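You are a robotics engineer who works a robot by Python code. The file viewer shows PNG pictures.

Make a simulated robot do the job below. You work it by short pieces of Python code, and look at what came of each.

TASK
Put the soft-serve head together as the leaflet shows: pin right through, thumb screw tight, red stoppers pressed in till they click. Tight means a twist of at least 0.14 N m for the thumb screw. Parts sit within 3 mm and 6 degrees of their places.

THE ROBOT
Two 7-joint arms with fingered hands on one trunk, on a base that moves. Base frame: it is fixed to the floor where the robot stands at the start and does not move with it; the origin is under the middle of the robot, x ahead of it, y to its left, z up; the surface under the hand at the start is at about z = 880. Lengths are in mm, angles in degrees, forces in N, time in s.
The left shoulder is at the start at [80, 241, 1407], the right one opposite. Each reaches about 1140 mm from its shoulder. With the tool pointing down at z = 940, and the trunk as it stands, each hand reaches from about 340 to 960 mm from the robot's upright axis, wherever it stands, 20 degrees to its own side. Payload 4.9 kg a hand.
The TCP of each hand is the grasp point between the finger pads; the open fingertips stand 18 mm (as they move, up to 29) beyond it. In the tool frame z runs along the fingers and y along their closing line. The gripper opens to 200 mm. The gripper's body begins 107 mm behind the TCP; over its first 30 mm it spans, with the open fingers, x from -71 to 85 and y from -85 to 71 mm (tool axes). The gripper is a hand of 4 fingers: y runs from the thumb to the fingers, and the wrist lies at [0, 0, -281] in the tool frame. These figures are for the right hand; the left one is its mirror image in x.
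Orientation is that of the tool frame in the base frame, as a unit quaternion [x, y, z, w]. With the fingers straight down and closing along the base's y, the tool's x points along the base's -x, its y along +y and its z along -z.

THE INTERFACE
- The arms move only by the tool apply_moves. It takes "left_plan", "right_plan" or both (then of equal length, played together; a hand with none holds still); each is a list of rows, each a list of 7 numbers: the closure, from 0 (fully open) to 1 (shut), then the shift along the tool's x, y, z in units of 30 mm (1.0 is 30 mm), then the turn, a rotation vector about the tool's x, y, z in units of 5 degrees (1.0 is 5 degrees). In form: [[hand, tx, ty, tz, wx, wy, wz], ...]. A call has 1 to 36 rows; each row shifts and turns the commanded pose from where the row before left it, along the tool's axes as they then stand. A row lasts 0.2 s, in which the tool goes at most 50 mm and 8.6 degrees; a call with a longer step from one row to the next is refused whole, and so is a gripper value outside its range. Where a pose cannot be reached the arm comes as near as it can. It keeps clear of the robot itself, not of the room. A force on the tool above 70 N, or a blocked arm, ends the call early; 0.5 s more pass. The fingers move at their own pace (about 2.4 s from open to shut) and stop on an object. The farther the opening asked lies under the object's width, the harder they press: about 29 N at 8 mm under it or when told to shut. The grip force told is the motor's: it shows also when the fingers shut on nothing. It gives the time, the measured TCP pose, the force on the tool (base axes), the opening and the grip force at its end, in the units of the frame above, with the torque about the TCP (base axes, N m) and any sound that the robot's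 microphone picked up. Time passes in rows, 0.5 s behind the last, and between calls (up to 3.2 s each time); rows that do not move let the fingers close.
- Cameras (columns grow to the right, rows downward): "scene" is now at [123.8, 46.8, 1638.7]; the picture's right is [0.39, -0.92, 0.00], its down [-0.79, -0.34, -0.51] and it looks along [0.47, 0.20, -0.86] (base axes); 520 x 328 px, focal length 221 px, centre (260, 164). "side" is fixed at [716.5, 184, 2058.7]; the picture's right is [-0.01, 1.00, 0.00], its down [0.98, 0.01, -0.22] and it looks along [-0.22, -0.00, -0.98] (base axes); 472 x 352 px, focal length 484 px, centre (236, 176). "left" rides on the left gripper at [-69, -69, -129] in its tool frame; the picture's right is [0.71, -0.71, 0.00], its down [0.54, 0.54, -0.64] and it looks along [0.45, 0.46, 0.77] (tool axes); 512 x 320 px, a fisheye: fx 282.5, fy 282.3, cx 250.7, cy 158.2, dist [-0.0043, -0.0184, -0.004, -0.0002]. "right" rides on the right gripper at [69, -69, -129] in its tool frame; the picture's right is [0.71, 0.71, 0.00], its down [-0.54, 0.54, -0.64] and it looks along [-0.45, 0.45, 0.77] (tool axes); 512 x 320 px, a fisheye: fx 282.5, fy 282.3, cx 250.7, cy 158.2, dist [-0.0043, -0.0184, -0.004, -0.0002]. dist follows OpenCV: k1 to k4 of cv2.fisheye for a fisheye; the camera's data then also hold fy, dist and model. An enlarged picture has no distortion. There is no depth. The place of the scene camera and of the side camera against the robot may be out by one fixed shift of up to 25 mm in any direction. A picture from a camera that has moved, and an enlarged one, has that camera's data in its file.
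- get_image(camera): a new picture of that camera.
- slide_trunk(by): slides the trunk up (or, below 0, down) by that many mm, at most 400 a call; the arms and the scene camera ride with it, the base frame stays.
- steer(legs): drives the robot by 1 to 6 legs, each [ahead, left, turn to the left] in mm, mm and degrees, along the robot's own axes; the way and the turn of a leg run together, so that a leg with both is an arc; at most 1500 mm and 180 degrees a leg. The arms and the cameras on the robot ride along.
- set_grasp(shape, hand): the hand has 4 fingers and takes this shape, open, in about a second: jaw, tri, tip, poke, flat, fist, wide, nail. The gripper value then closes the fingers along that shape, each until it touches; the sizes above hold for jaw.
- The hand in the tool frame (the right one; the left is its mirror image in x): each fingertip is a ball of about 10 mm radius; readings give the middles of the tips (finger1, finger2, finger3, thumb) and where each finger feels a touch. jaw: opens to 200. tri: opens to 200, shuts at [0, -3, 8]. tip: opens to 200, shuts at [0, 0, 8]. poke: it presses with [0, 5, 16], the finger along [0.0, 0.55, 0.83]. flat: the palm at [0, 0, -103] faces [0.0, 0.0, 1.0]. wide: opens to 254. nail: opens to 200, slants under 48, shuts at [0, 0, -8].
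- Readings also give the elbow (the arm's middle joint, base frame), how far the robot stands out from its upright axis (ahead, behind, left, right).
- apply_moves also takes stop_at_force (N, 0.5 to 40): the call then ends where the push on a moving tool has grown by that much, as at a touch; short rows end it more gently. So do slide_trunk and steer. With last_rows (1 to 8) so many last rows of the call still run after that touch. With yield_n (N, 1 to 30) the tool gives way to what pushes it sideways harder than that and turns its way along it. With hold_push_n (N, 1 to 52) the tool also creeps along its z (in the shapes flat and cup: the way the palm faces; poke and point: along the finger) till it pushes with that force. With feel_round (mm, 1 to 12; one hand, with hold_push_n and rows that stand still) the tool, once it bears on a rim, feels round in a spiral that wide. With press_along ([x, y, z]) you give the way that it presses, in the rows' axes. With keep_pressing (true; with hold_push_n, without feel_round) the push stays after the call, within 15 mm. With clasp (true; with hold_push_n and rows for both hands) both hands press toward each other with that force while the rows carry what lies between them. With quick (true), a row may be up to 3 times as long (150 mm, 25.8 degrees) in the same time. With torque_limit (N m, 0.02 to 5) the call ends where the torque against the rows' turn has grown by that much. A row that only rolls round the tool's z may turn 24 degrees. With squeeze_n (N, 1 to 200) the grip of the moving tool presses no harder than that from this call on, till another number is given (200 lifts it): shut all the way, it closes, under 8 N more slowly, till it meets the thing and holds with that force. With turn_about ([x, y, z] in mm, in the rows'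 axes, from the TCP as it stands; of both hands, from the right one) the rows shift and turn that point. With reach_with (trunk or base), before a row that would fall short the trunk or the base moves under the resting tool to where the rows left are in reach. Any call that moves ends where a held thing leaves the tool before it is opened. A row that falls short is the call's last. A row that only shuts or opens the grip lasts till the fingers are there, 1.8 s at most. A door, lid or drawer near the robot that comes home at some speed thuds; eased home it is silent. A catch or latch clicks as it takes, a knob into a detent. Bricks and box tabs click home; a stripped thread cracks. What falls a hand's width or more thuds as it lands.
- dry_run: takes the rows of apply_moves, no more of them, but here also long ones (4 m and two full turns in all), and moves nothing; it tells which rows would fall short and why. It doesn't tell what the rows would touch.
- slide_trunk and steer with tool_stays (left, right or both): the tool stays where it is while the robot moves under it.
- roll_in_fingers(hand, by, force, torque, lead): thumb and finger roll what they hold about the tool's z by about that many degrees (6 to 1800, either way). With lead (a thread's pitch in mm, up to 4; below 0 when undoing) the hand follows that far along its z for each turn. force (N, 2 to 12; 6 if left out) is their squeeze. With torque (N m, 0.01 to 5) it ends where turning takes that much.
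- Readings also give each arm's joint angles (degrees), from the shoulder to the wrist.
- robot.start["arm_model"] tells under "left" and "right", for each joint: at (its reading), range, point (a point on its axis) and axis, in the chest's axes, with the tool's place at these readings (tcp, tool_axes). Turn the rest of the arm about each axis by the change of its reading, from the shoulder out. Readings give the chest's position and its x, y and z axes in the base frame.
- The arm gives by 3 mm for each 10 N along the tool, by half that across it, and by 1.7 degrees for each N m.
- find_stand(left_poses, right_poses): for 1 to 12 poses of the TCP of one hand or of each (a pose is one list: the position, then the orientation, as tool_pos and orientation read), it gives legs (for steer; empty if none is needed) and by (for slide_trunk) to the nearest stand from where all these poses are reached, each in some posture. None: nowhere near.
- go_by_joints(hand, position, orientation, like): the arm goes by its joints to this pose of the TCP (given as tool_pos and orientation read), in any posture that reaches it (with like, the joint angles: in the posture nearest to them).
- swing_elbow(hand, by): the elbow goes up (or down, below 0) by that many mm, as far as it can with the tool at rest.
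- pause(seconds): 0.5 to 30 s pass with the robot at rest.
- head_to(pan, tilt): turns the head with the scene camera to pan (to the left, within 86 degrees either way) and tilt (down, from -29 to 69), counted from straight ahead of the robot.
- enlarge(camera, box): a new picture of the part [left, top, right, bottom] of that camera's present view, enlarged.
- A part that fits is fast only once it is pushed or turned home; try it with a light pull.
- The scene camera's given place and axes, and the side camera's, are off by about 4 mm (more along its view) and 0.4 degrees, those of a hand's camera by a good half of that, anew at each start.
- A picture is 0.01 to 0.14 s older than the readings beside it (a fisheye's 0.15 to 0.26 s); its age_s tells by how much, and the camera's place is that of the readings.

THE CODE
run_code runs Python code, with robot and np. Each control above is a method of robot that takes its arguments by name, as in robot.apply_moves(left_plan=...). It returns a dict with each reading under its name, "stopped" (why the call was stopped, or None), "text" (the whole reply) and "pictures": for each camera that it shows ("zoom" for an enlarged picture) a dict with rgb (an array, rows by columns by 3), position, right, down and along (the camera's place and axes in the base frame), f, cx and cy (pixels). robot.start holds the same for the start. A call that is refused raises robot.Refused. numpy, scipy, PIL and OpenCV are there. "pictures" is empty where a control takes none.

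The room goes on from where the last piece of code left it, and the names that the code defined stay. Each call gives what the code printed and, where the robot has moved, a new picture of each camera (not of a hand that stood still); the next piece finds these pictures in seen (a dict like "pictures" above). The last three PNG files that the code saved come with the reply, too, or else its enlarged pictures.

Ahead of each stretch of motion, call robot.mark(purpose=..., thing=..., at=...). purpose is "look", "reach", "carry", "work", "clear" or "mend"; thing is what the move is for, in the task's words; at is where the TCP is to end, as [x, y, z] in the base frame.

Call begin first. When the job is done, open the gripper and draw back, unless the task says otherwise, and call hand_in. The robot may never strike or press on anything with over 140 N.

Request:
begin()

```text
The code runs in /workdir/runs/start0.
clock: 0.0
left_tool_pos: [288.9, 862.2, 1242.3]
left_orientation: [0.0, 1.0, 0.0, 0.0]
left_force: [-0.2, -0.5, 0.6]
left_torque: [-0.04, 0.02, 0.03]
left_finger_gap: 199.8
left_grip_force: 0.0
left_shape: jaw
left_fingertips: [[-110.4, 0.3, 8.1], [0.1, 110.4, 7.8], [109.5, 0.5, 7.5], [0.2, -109.6, 8.3]]
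left_joint angles: [28.7, 91.1, 75.5, 93.6, -91.2, -104.4, -32.5]
left_elbow: [452.4, 489.6, 1422.9]
right_tool_pos: [630.1, 42.3, 1260.3]
right_orientation: [0.0, 1.0, 0.0, 0.0]
right_force: [0.6, 0.5, -0.4]
right_torque: [0.01, 0.0, 0.01]
right_finger_gap: 199.8
right_grip_force: 0.1
right_shape: jaw
right_fingertips: [[108.8, 0.3, 7.0], [0.7, 108.4, 7.8], [-108.9, -0.6, 7.9], [-0.4, -110.7, 7.8]]
right_joint angles: [19.4, 89.5, -72.0, 100.7, 92.3, -107.3, -8.5]
right_elbow: [516.3, -352.7, 1415.5]
trunk travel left (down, up): [-425.0, 415.0]
robot x, y, heading: [2.0, 1.9, -0.0]
stands out: [750.0, 300.0, 983.0, 416.0]
chest position: [15.7, 11.7, 1409.8]
chest axes: [[0.9999, -0.0001, -0.0111], [0.0, 1.0, -0.0088], [0.0111, 0.0088, 0.9999]]
head pan, tilt: [23.2, 58.4]
at 0 s; pictures: scene, right, left, side
```

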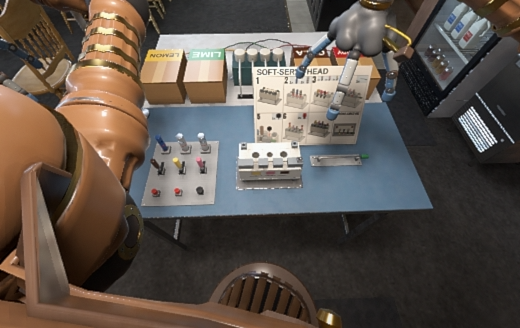

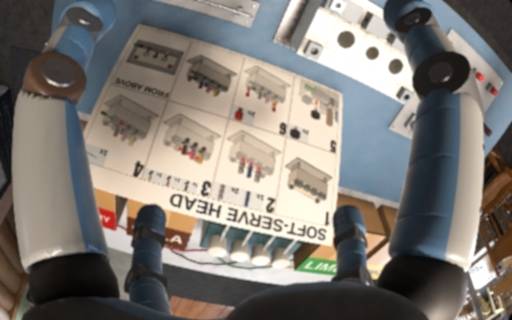

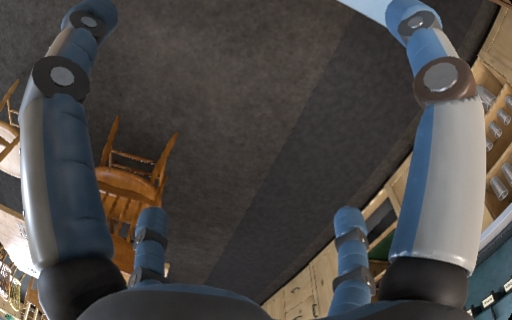

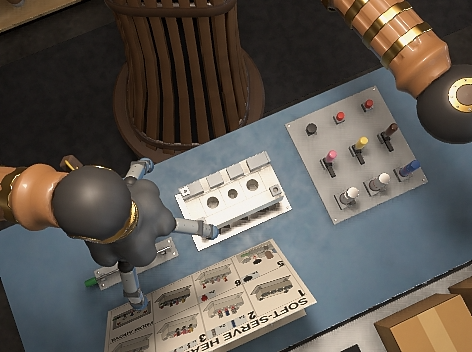

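```python
from PIL import Image
import os
print(os.getcwd())
print(robot.start.keys())
for k,v in robot.start['pictures'].items():
    print(k,{a:(b if a!='rgb' else b.shape) for a,b in v.items()})
def save(p,name,scale=1):
    im=Image.fromarray(p['rgb'] if isinstance(p,dict) else p)
    if scale!=1: im=im.resize((int(im.width*scale),int(im.height*scale)),Image.LANCZOS)
    im.save(name)
r=robot.enlarge(camera='scene',box=[245,60,370,150])
z=r['pictures']['zoom'];print({a:(b if a!='rgb' else b.shape) for a,b in z.items()})
save(z,'a.png')
r=robot.enlarge(camera='right',box=[80,20,350,250])
z=r['pictures']['zoom'];print({a:(b if a!='rgb' else b.shape) for a,b in z.items()})
save(z['rgb'][::-1,::-1].copy(),'b.png')
r=robot.enlarge(camera='side',box=[100,235,320,352])
z=r['pictures']['zoom']
save(z['rgb'][::-1,::-1].copy(),'c.png')
```

```text
/workdir/runs/start0
dict_keys(['stopped', 'text', 'clock', 'left_tool_pos', 'left_orientation', 'left_force', 'left_torque', 'left_finger_gap', 'left_grip_force', 'left_shape', 'left_fingertips', 'left_joint angles', 'left_elbow', 'right_tool_pos', 'right_orientation', 'right_force', 'right_torque', 'right_finger_gap', 'right_grip_force', 'right_shape', 'right_fingertips', 'right_joint angles', 'right_elbow', 'trunk travel left (down, up)', 'robot x, y, heading', 'stands out', 'chest position', 'chest axes', 'head pan, tilt', 'pictures', 'arm_model'])
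scene {'position': array([ 123.8,   46.8, 1638.7]), 'right': array([ 0.3939, -0.9192,  0.0038]), 'down': array([-0.7886, -0.34  , -0.5123]), 'along': array([ 0.4721,  0.1988, -0.8588]), 'f': 221.3, 'cx': 260.0, 'cy': 164.0, 'age_s': 0.1, 'rgb': (328, 520, 3)}
right {'position': array([ 562.1,  -26.5, 1388.8]), 'right': array([-0.7059,  0.7083, -0.0008]), 'down': array([0.5429, 0.5419, 0.6416]), 'along': array([ 0.4548,  0.4525, -0.7671]), 'f': 282.5, 'cx': 250.7, 'cy': 158.2, 'fy': 282.3, 'dist': array([-0.0043, -0.0184, -0.004 , -0.0002]), 'model': 'fisheye', 'age_s': 0.24, 'rgb': (320, 512, 3)}
left {'position': array([ 357.5,  793. , 1371.8]), 'right': array([-7.078e-01, -7.064e-01,  1.000e-04]), 'down': array([-0.5414,  0.5426,  0.6422]), 'along': array([-0.4537,  0.4546, -0.7666]), 'f': 282.5, 'cx': 250.7, 'cy': 158.2, 'fy': 282.3, 'dist': array([-0.0043, -0.0184, -0.004 , -0.0002]), 'model': 'fisheye', 'age_s': 0.192, 'rgb': (320, 512, 3)}
side {'position': array([ 716.5,  184. , 2058.7]), 'right': array([-0.0086,  1.    ,  0.    ]), 'down': array([ 0.9753,  0.0084, -0.2206]), 'along': array([-0.2206, -0.0019, -0.9754]), 'f': 483.6, 'cx': 236.0, 'cy': 176.0, 'age_s': 0.085, 'rgb': (352, 472, 3)}
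{'position': array([ 123.8,   46.8, 1638.7]), 'right': array([ 0.3939, -0.9192,  0.0038]), 'down': array([-0.7886, -0.34  , -0.5123]), 'along': array([ 0.4721,  0.1988, -0.8588]), 'f': 806.5, 'cx': 86.9, 'cy': 379.0, 'age_s': 0.1, 'rgb': (328, 520, 3)}
{'position': array([ 562.1,  -26.5, 1388.8]), 'right': array([-0.7059,  0.7083, -0.0008]), 'down': array([0.5429, 0.5419, 0.6416]), 'along': array([ 0.4548,  0.4525, -0.7671]), 'f': 433.4, 'cx': 336.9, 'cy': 307.4, 'age_s': 0.24, 'rgb': (512, 512, 3)}
at 0 s; pictures: a.png, b.png, c.png
```

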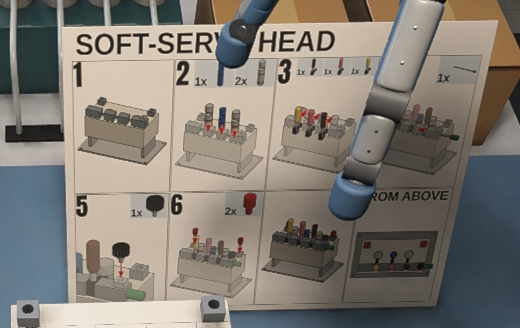

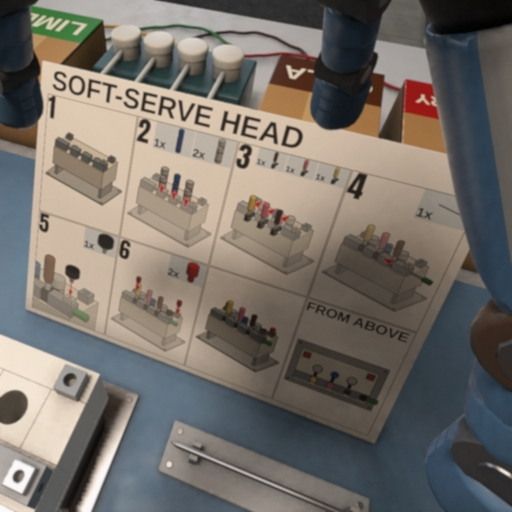

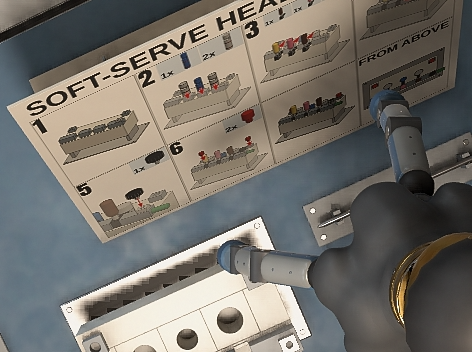

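```python
def zoom(cam,box,name=None,scale=1,flip=False):
    r=robot.enlarge(camera=cam,box=box)
    z=r['pictures']['zoom']
    if name:
        save(z['rgb'][::-1,::-1].copy() if flip else z,name,scale)
    return z
zoom('scene',[258,72,312,110],'a.png',2)
zoom('scene',[305,72,365,110],'b.png',2)
zoom('scene',[258,105,312,143],'c.png',2)
```

```text
at 0 s; pictures: a.png, b.png, c.png
```

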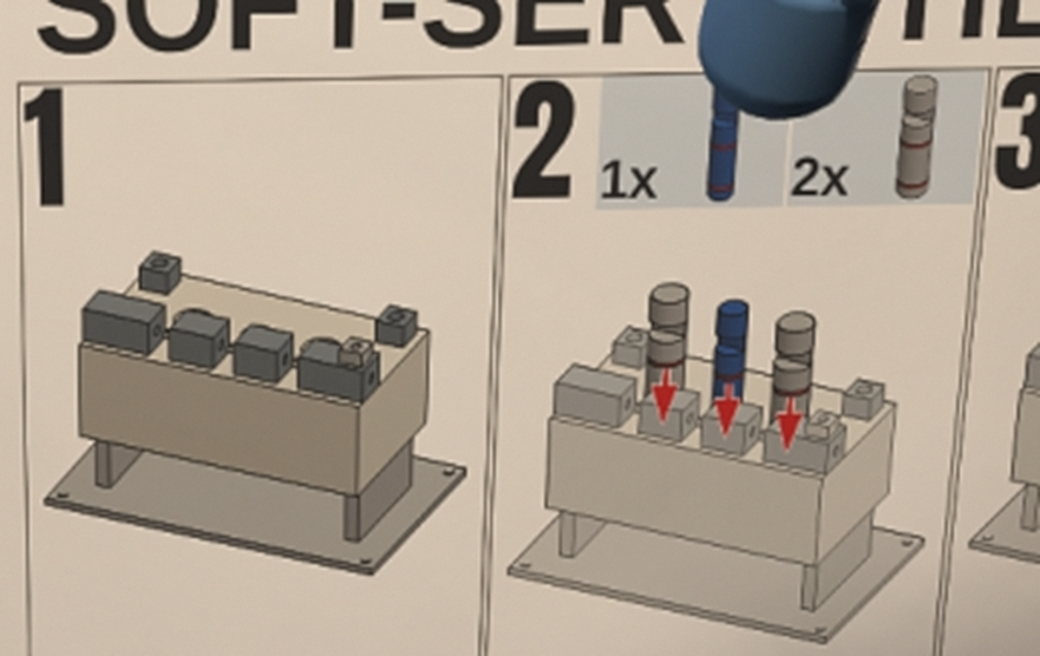

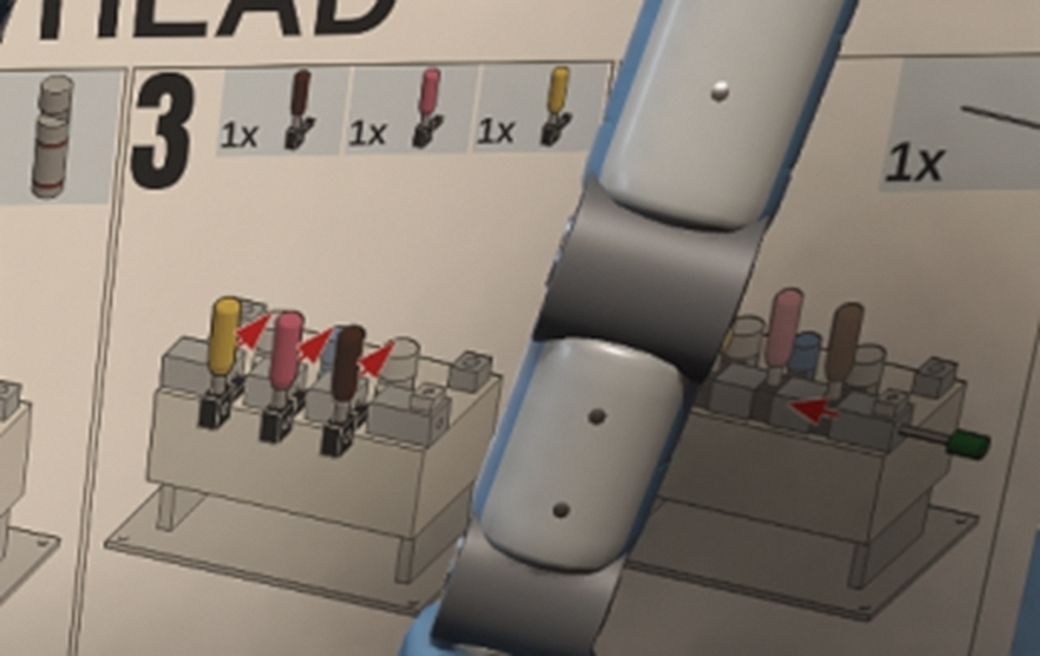

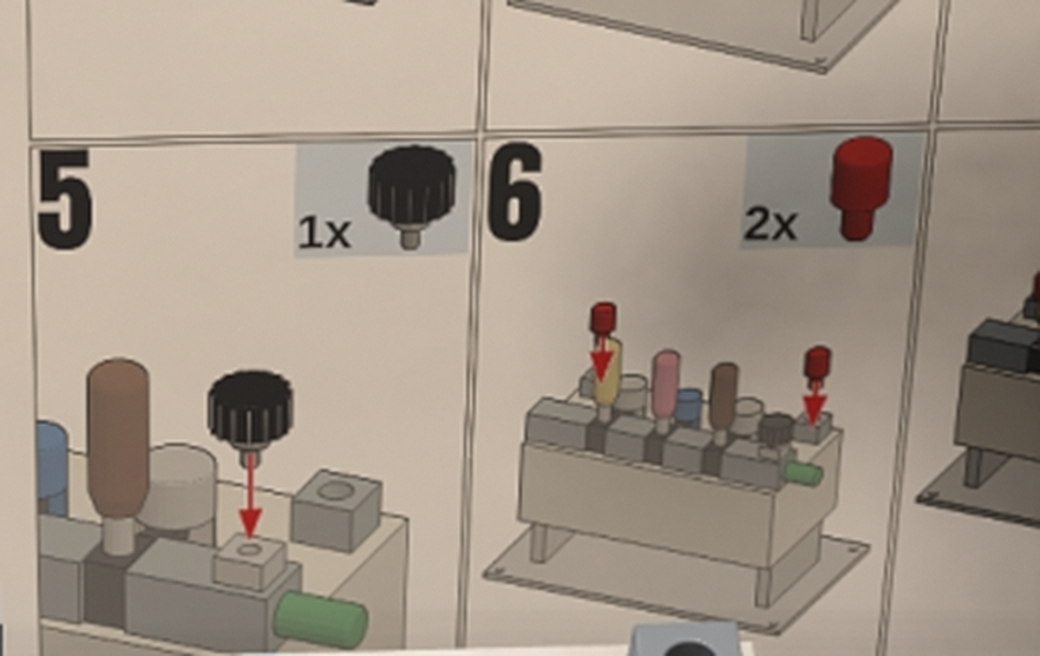

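```python
zoom('scene',[305,105,365,143],'a.png',2)
zoom('right',[125,30,195,100],'b.png',2,True)
zoom('right',[95,90,175,185],'c.png',2,True)
```

```text
at 0 s; pictures: a.png, b.png, c.png
```

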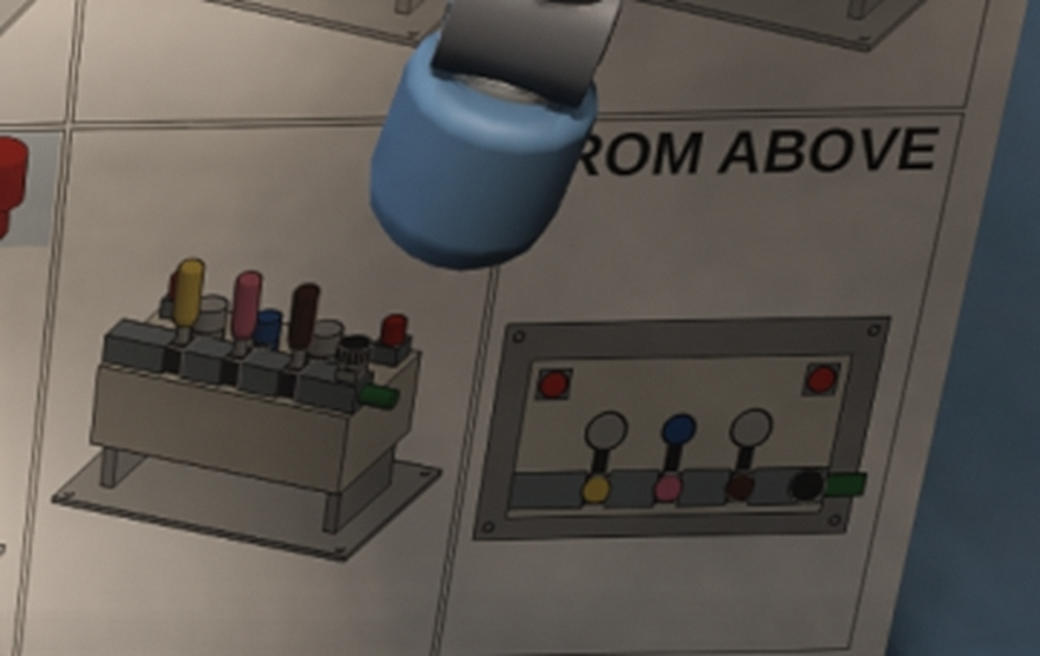

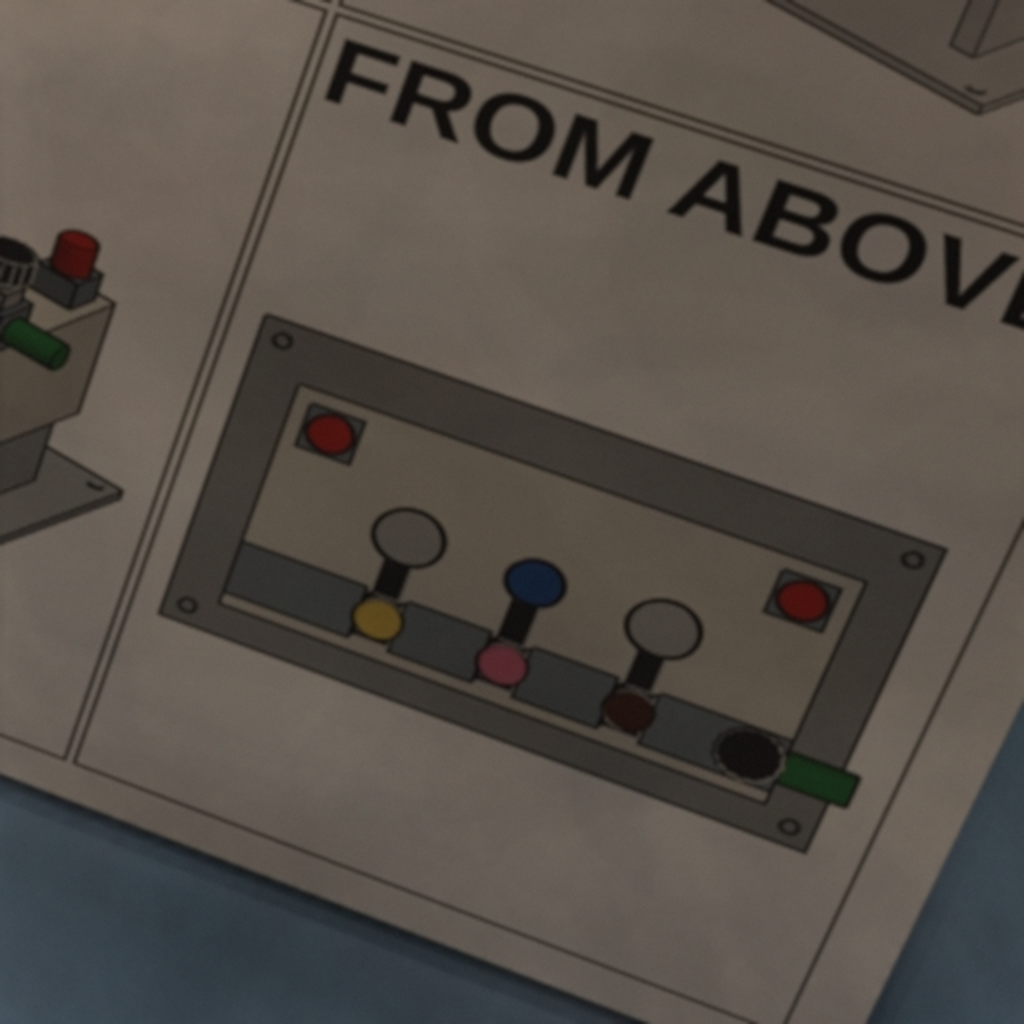

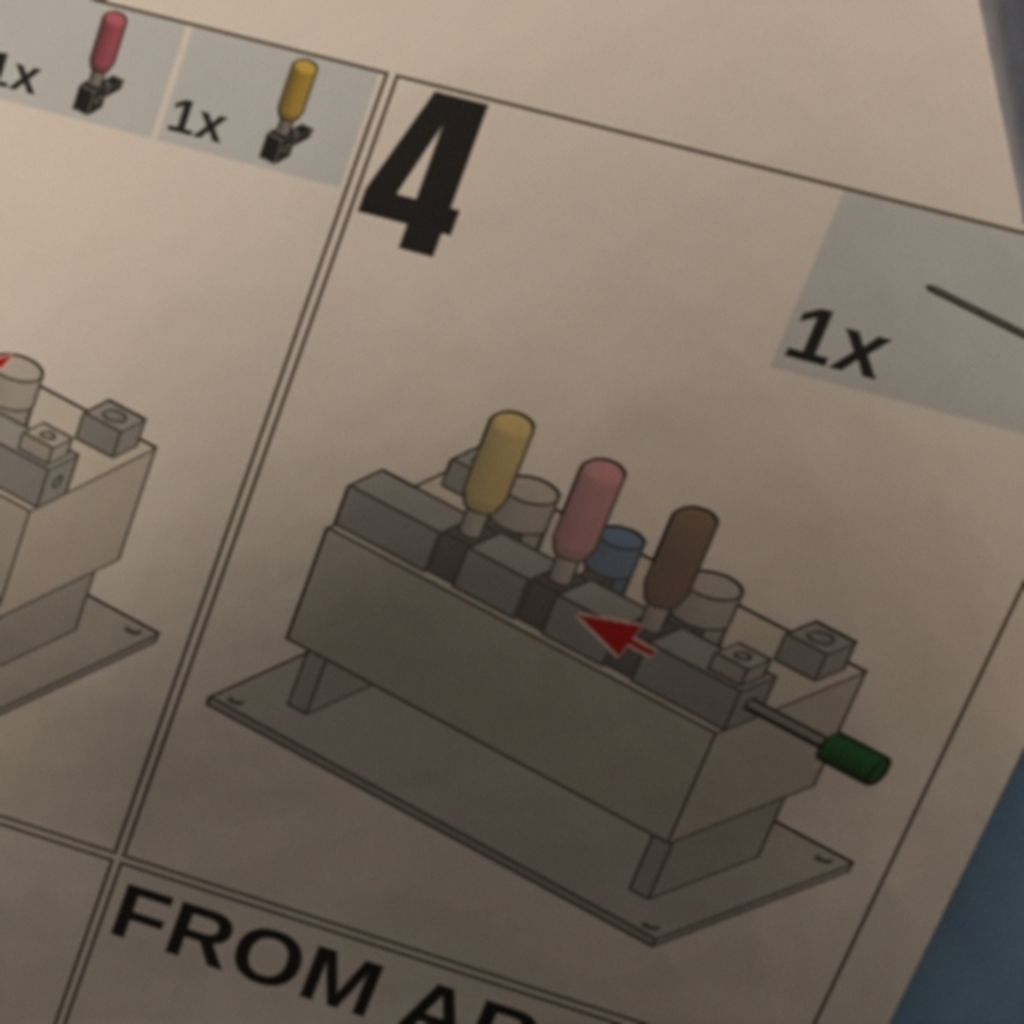

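```python
Z={}
Z['sc_tray']=zoom('scene',[135,125,230,210],'a.png',2.5)
Z['sc_head']=zoom('scene',[228,135,312,195],'b.png',2.5)
Z['sc_pin']=zoom('scene',[300,138,380,185],'c.png',2.5)
```

```text
at 0 s; pictures: a.png, b.png, c.png
```

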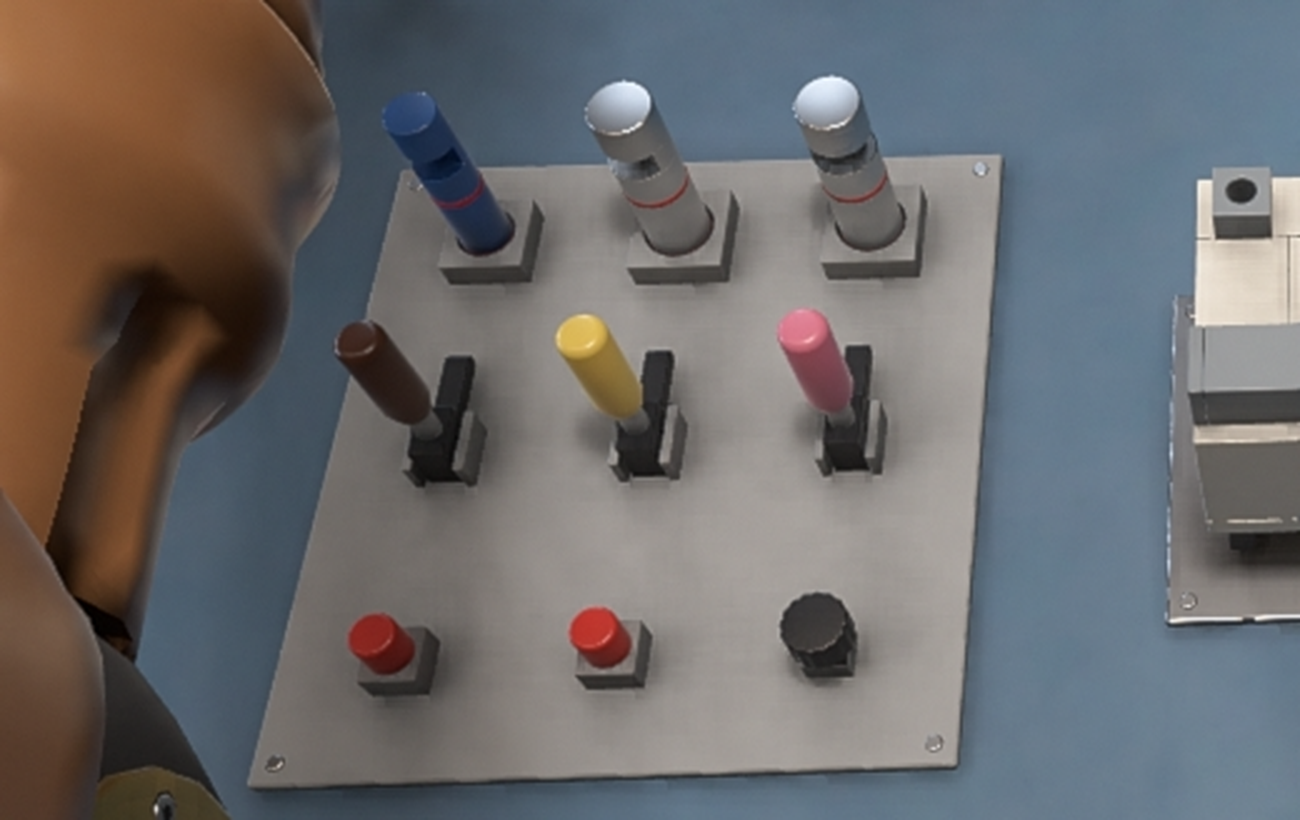

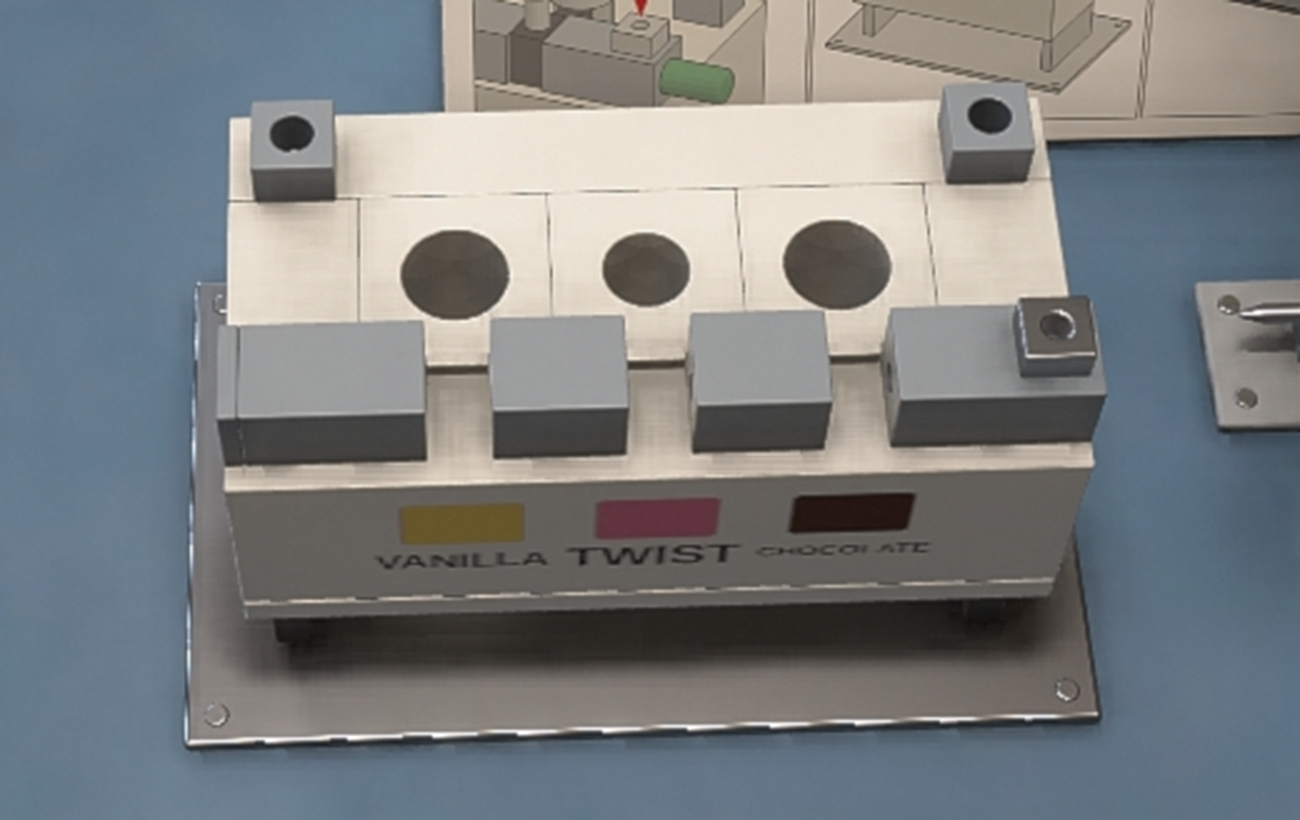

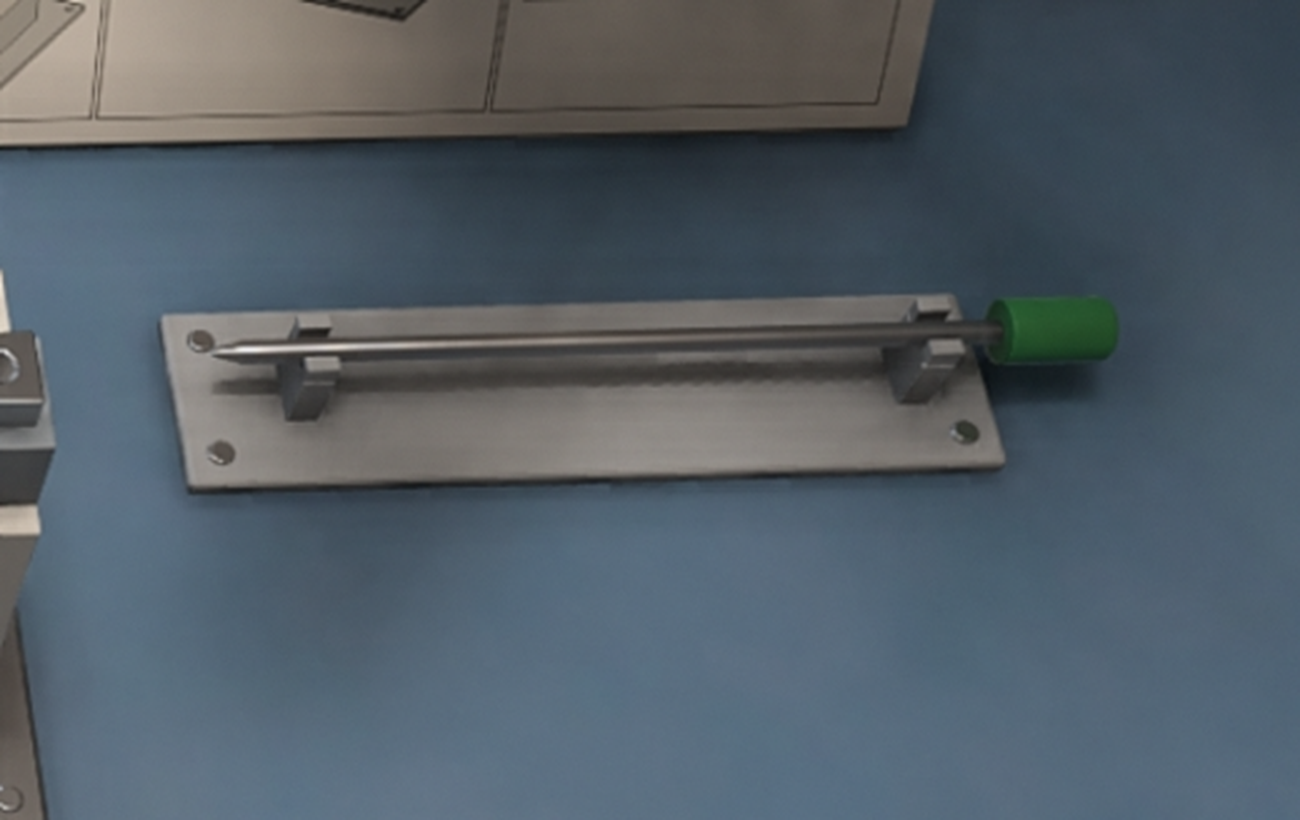

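```python
Z['sd_tray']=zoom('side',[280,80,440,230],'a.png',2.5)
Z['sd_head']=zoom('side',[170,145,300,255],'b.png',2.5)
Z['sd_pin']=zoom('side',[75,225,185,300],'c.png',2.5)
```

```text
at 0 s; pictures: a.png, b.png, c.png
```

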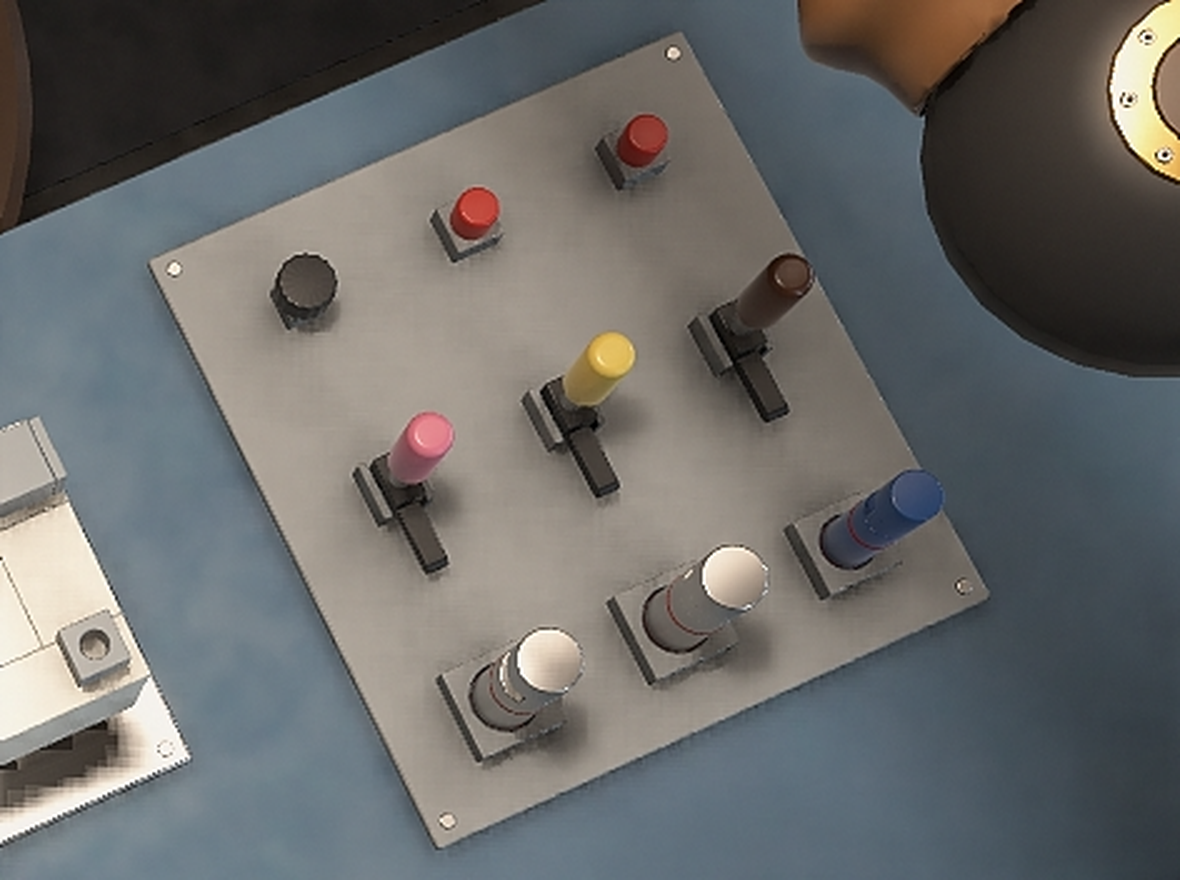

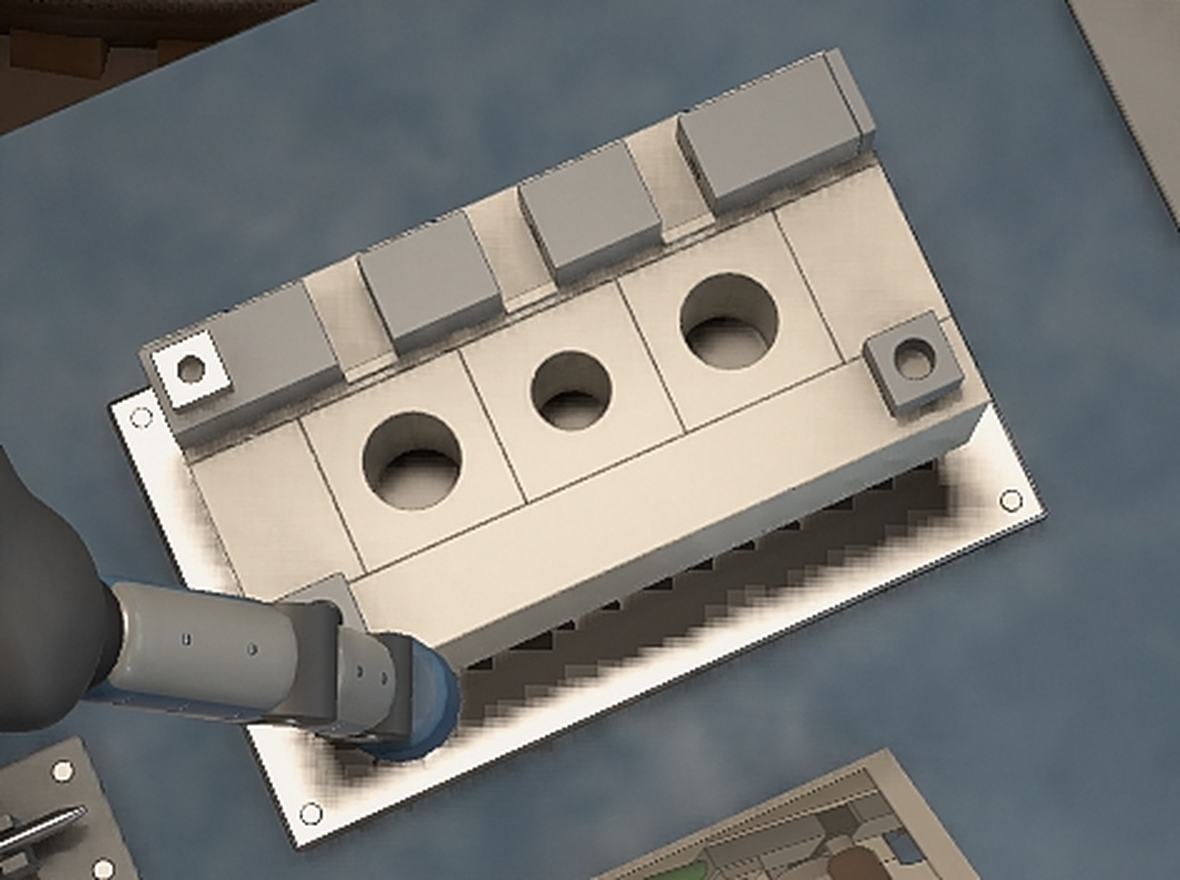

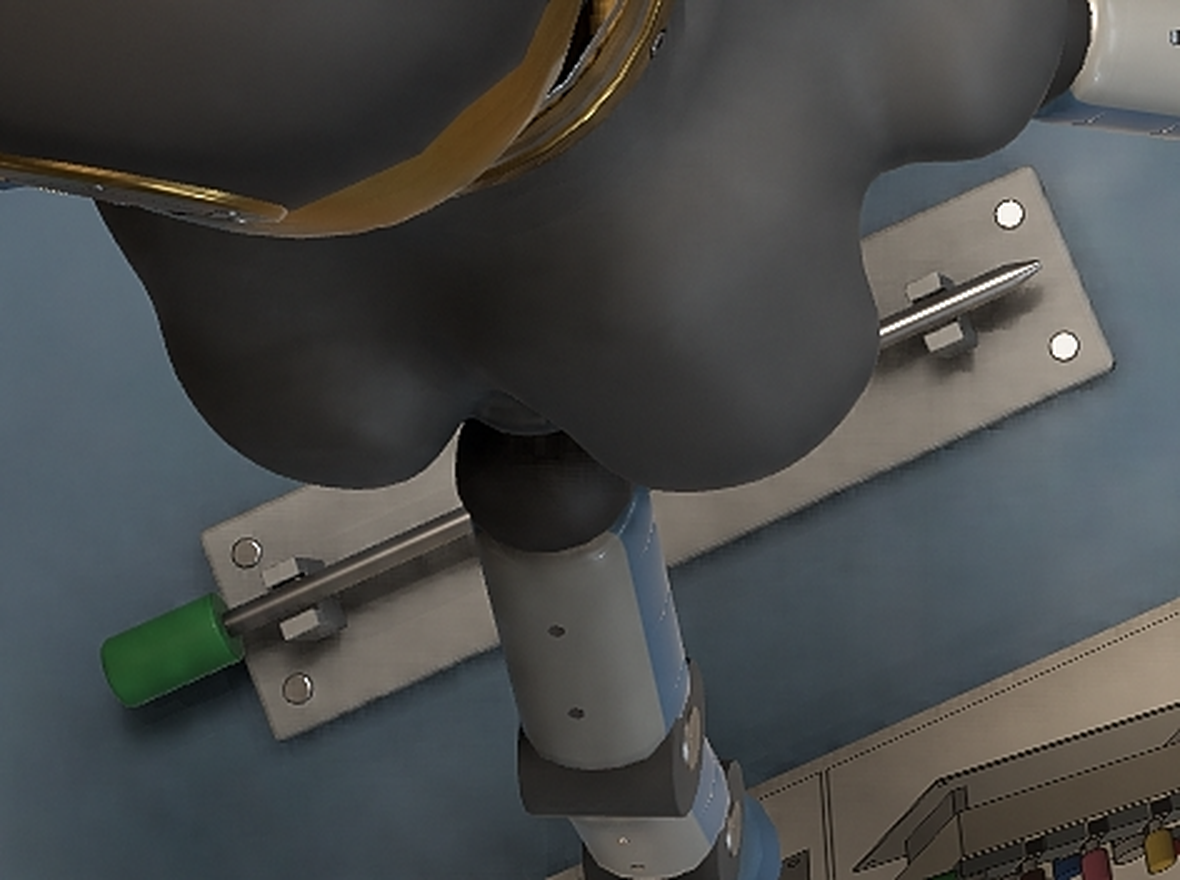

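```python
Z['sc_v1']=zoom('scene',[150,128,192,157],'a.png',2.5)
Z['sc_v2']=zoom('scene',[172,128,214,157],'b.png',2.5)
Z['sd_v']=zoom('side',[335,155,425,215],'c.png',2.5)
for k in Z: print(k,Z[k]['f'],Z[k]['cx'],Z[k]['cy'],Z[k]['rgb'].shape)
print(robot.start['arm_model'])
```

```text
sc_tray 853.9 559.1 150.5 (328, 520, 3)
sc_head 1209.7 205.3 158.5 (328, 520, 3)
sc_pin 1438.4 -260.0 180.2 (328, 520, 3)
sd_tray 1134.7 -55.0 225.3 (352, 472, 3)
sd_head 1547.4 239.2 99.2 (352, 472, 3)
sd_pin 2074.9 690.8 -195.2 (352, 472, 3)
sc_v1 2502.8 1266.6 407.2 (328, 520, 3)
sc_v2 2502.8 1017.8 407.2 (328, 520, 3)
sd_v 2536.0 -519.2 128.8 (352, 472, 3)
{'left': {'at': [28.71, 91.09, 75.5, 93.6, -91.25, -104.37, -32.52], 'range': [[-107.0, 107.0], [-66.0, 124.0], [-147.0, 147.0], [2.0, 147.0], [-164.0, 164.0], [-115.0, 115.0], [-172.0, 172.0]], 'point': [[63.1, 227.5, 110.3], [64.4, 228.5, 0.0], [182.0, 292.9, 4.4], [436.8, 478.2, 25.2], [402.3, 607.6, 60.2], [254.6, 835.7, 130.4], [256.2, 836.9, 60.4]], 'axis': [[-0.0111, -0.0088, 0.9999], [0.4804, -0.877, -0.0024], [-0.8766, -0.4801, -0.033], [0.0934, -0.237, 0.967], [0.5261, -0.8128, -0.25], [0.843, 0.5372, 0.0277], [-0.0223, -0.0165, 0.9996]], 'slides': [False, False, False, False, False, False, False], 'tcp': [260.9, 840.4, -150.2], 'tool_axes': [[-0.9998, 0.0004, -0.0223], [0.0, 0.9999, 0.0165], [0.0223, 0.0165, -0.9996]]}, 'right': {'at': [19.45, 89.45, -72.01, 100.7, 92.28, -107.29, -8.51], 'range': [[-107.0, 107.0], [-66.0, 124.0], [-147.0, 147.0], [2.0, 147.0], [-164.0, 164.0], [-115.0, 115.0], [-172.0, 172.0]], 'point': [[63.2, -254.3, 106.0], [64.4, -253.4, -4.3], [190.9, -298.0, -4.5], [499.2, -365.2, 8.1], [557.9, -247.8, 52.1], [595.9, 15.9, 140.6], [597.4, 17.0, 70.6]], 'axis': [[0.0111, 0.0088, -0.9999], [-0.3328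, -0.9429, -0.012], [0.943, -0.3328, -0.002], [-0.1048, -0.3027, 0.9473], [0.1354, 0.9394, 0.3151], [0.9886, -0.1491, 0.0198], [0.0223, 0.0157, -0.9996]], 'slides': [False, False, False, False, False, False, False], 'tcp': [602.1, 20.3, -140.0], 'tool_axes': [[-0.9998, 0.0012, -0.0223], [0.0008, 0.9999, 0.0157], [0.0223, 0.0157, -0.9996]]}}
at 0 s; pictures: a.png, b.png, c.png
```

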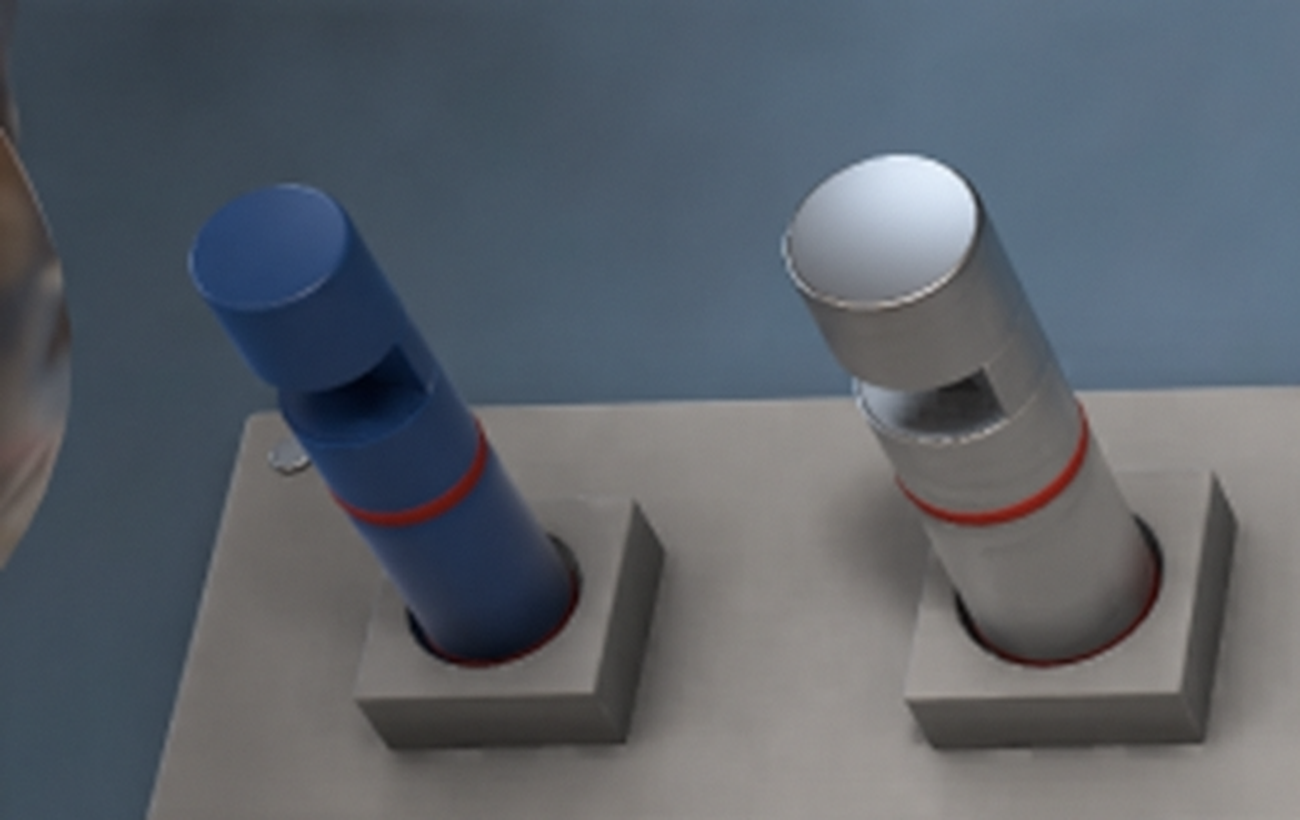

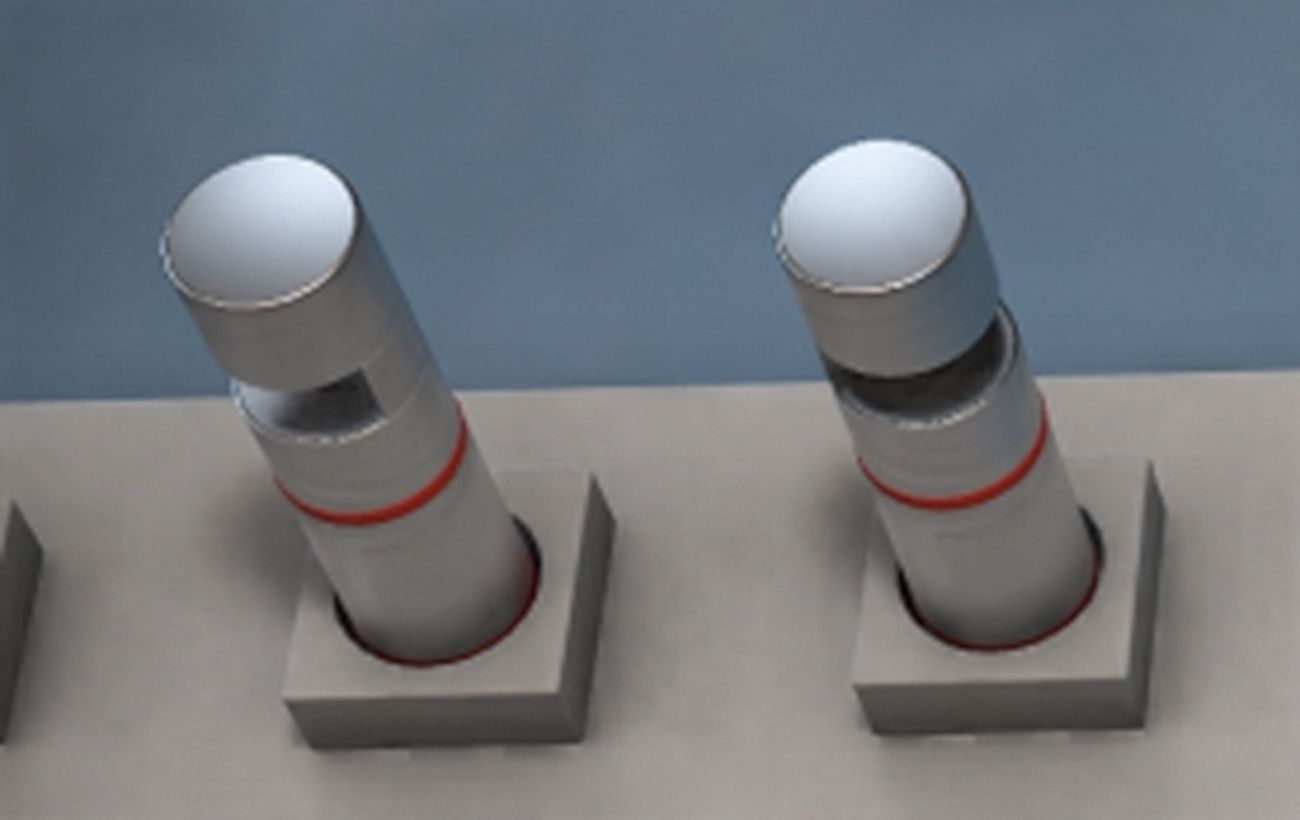

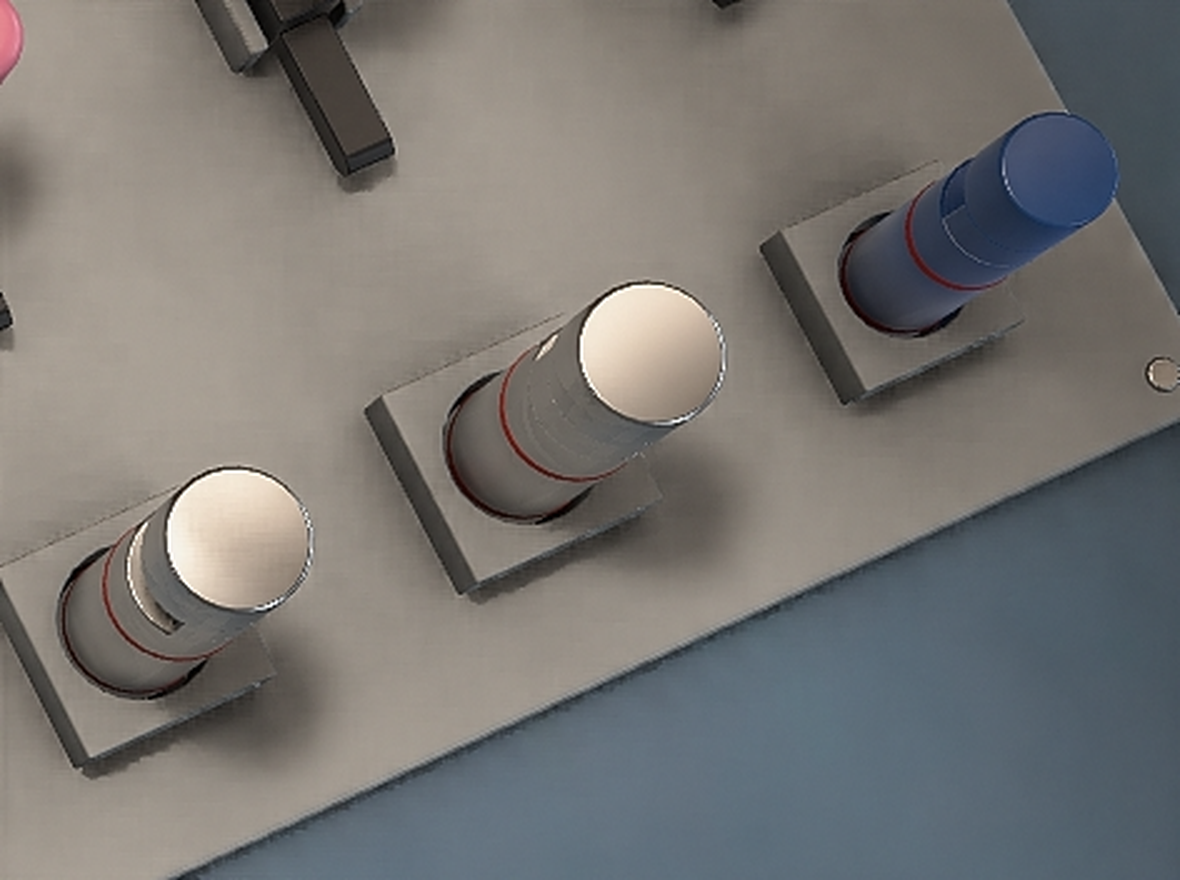

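```python
Z['r_head']=zoom('right',[270,0,420,130],'a.png',2.5)
Z['r_pin']=zoom('right',[150,0,275,50],'b.png',2.5)
Z['r_tray']=zoom('right',[420,20,512,150],'c.png',2.5)
for k in ['r_head','r_pin','r_tray']: print(k,{a:(b if a!='rgb' else b.shape) for a,b in Z[k].items()})
```

```text
r_head {'position': array([ 562.1,  -26.5, 1388.8]), 'right': array([-0.7059,  0.7083, -0.0008]), 'down': array([0.5429, 0.5419, 0.6416]), 'along': array([ 0.4548,  0.4525, -0.7671]), 'f': 699.2, 'cx': -48.2, 'cy': 552.5, 'age_s': 0.24, 'rgb': (512, 512, 3)}
r_pin {'position': array([ 562.1,  -26.5, 1388.8]), 'right': array([-0.7059,  0.7083, -0.0008]), 'down': array([0.5429, 0.5419, 0.6416]), 'along': array([ 0.4548,  0.4525, -0.7671]), 'f': 983.5, 'cx': 416.5, 'cy': 782.4, 'age_s': 0.24, 'rgb': (512, 512, 3)}
r_tray {'position': array([ 562.1,  -26.5, 1388.8]), 'right': array([-0.7059,  0.7083, -0.0008]), 'down': array([0.5429, 0.5419, 0.6416]), 'along': array([ 0.4548,  0.4525, -0.7671]), 'f': 513.3, 'cx': -352.9, 'cy': 493.2, 'age_s': 0.24, 'rgb': (512, 512, 3)}
at 0 s; pictures: a.png, b.png, c.png
```

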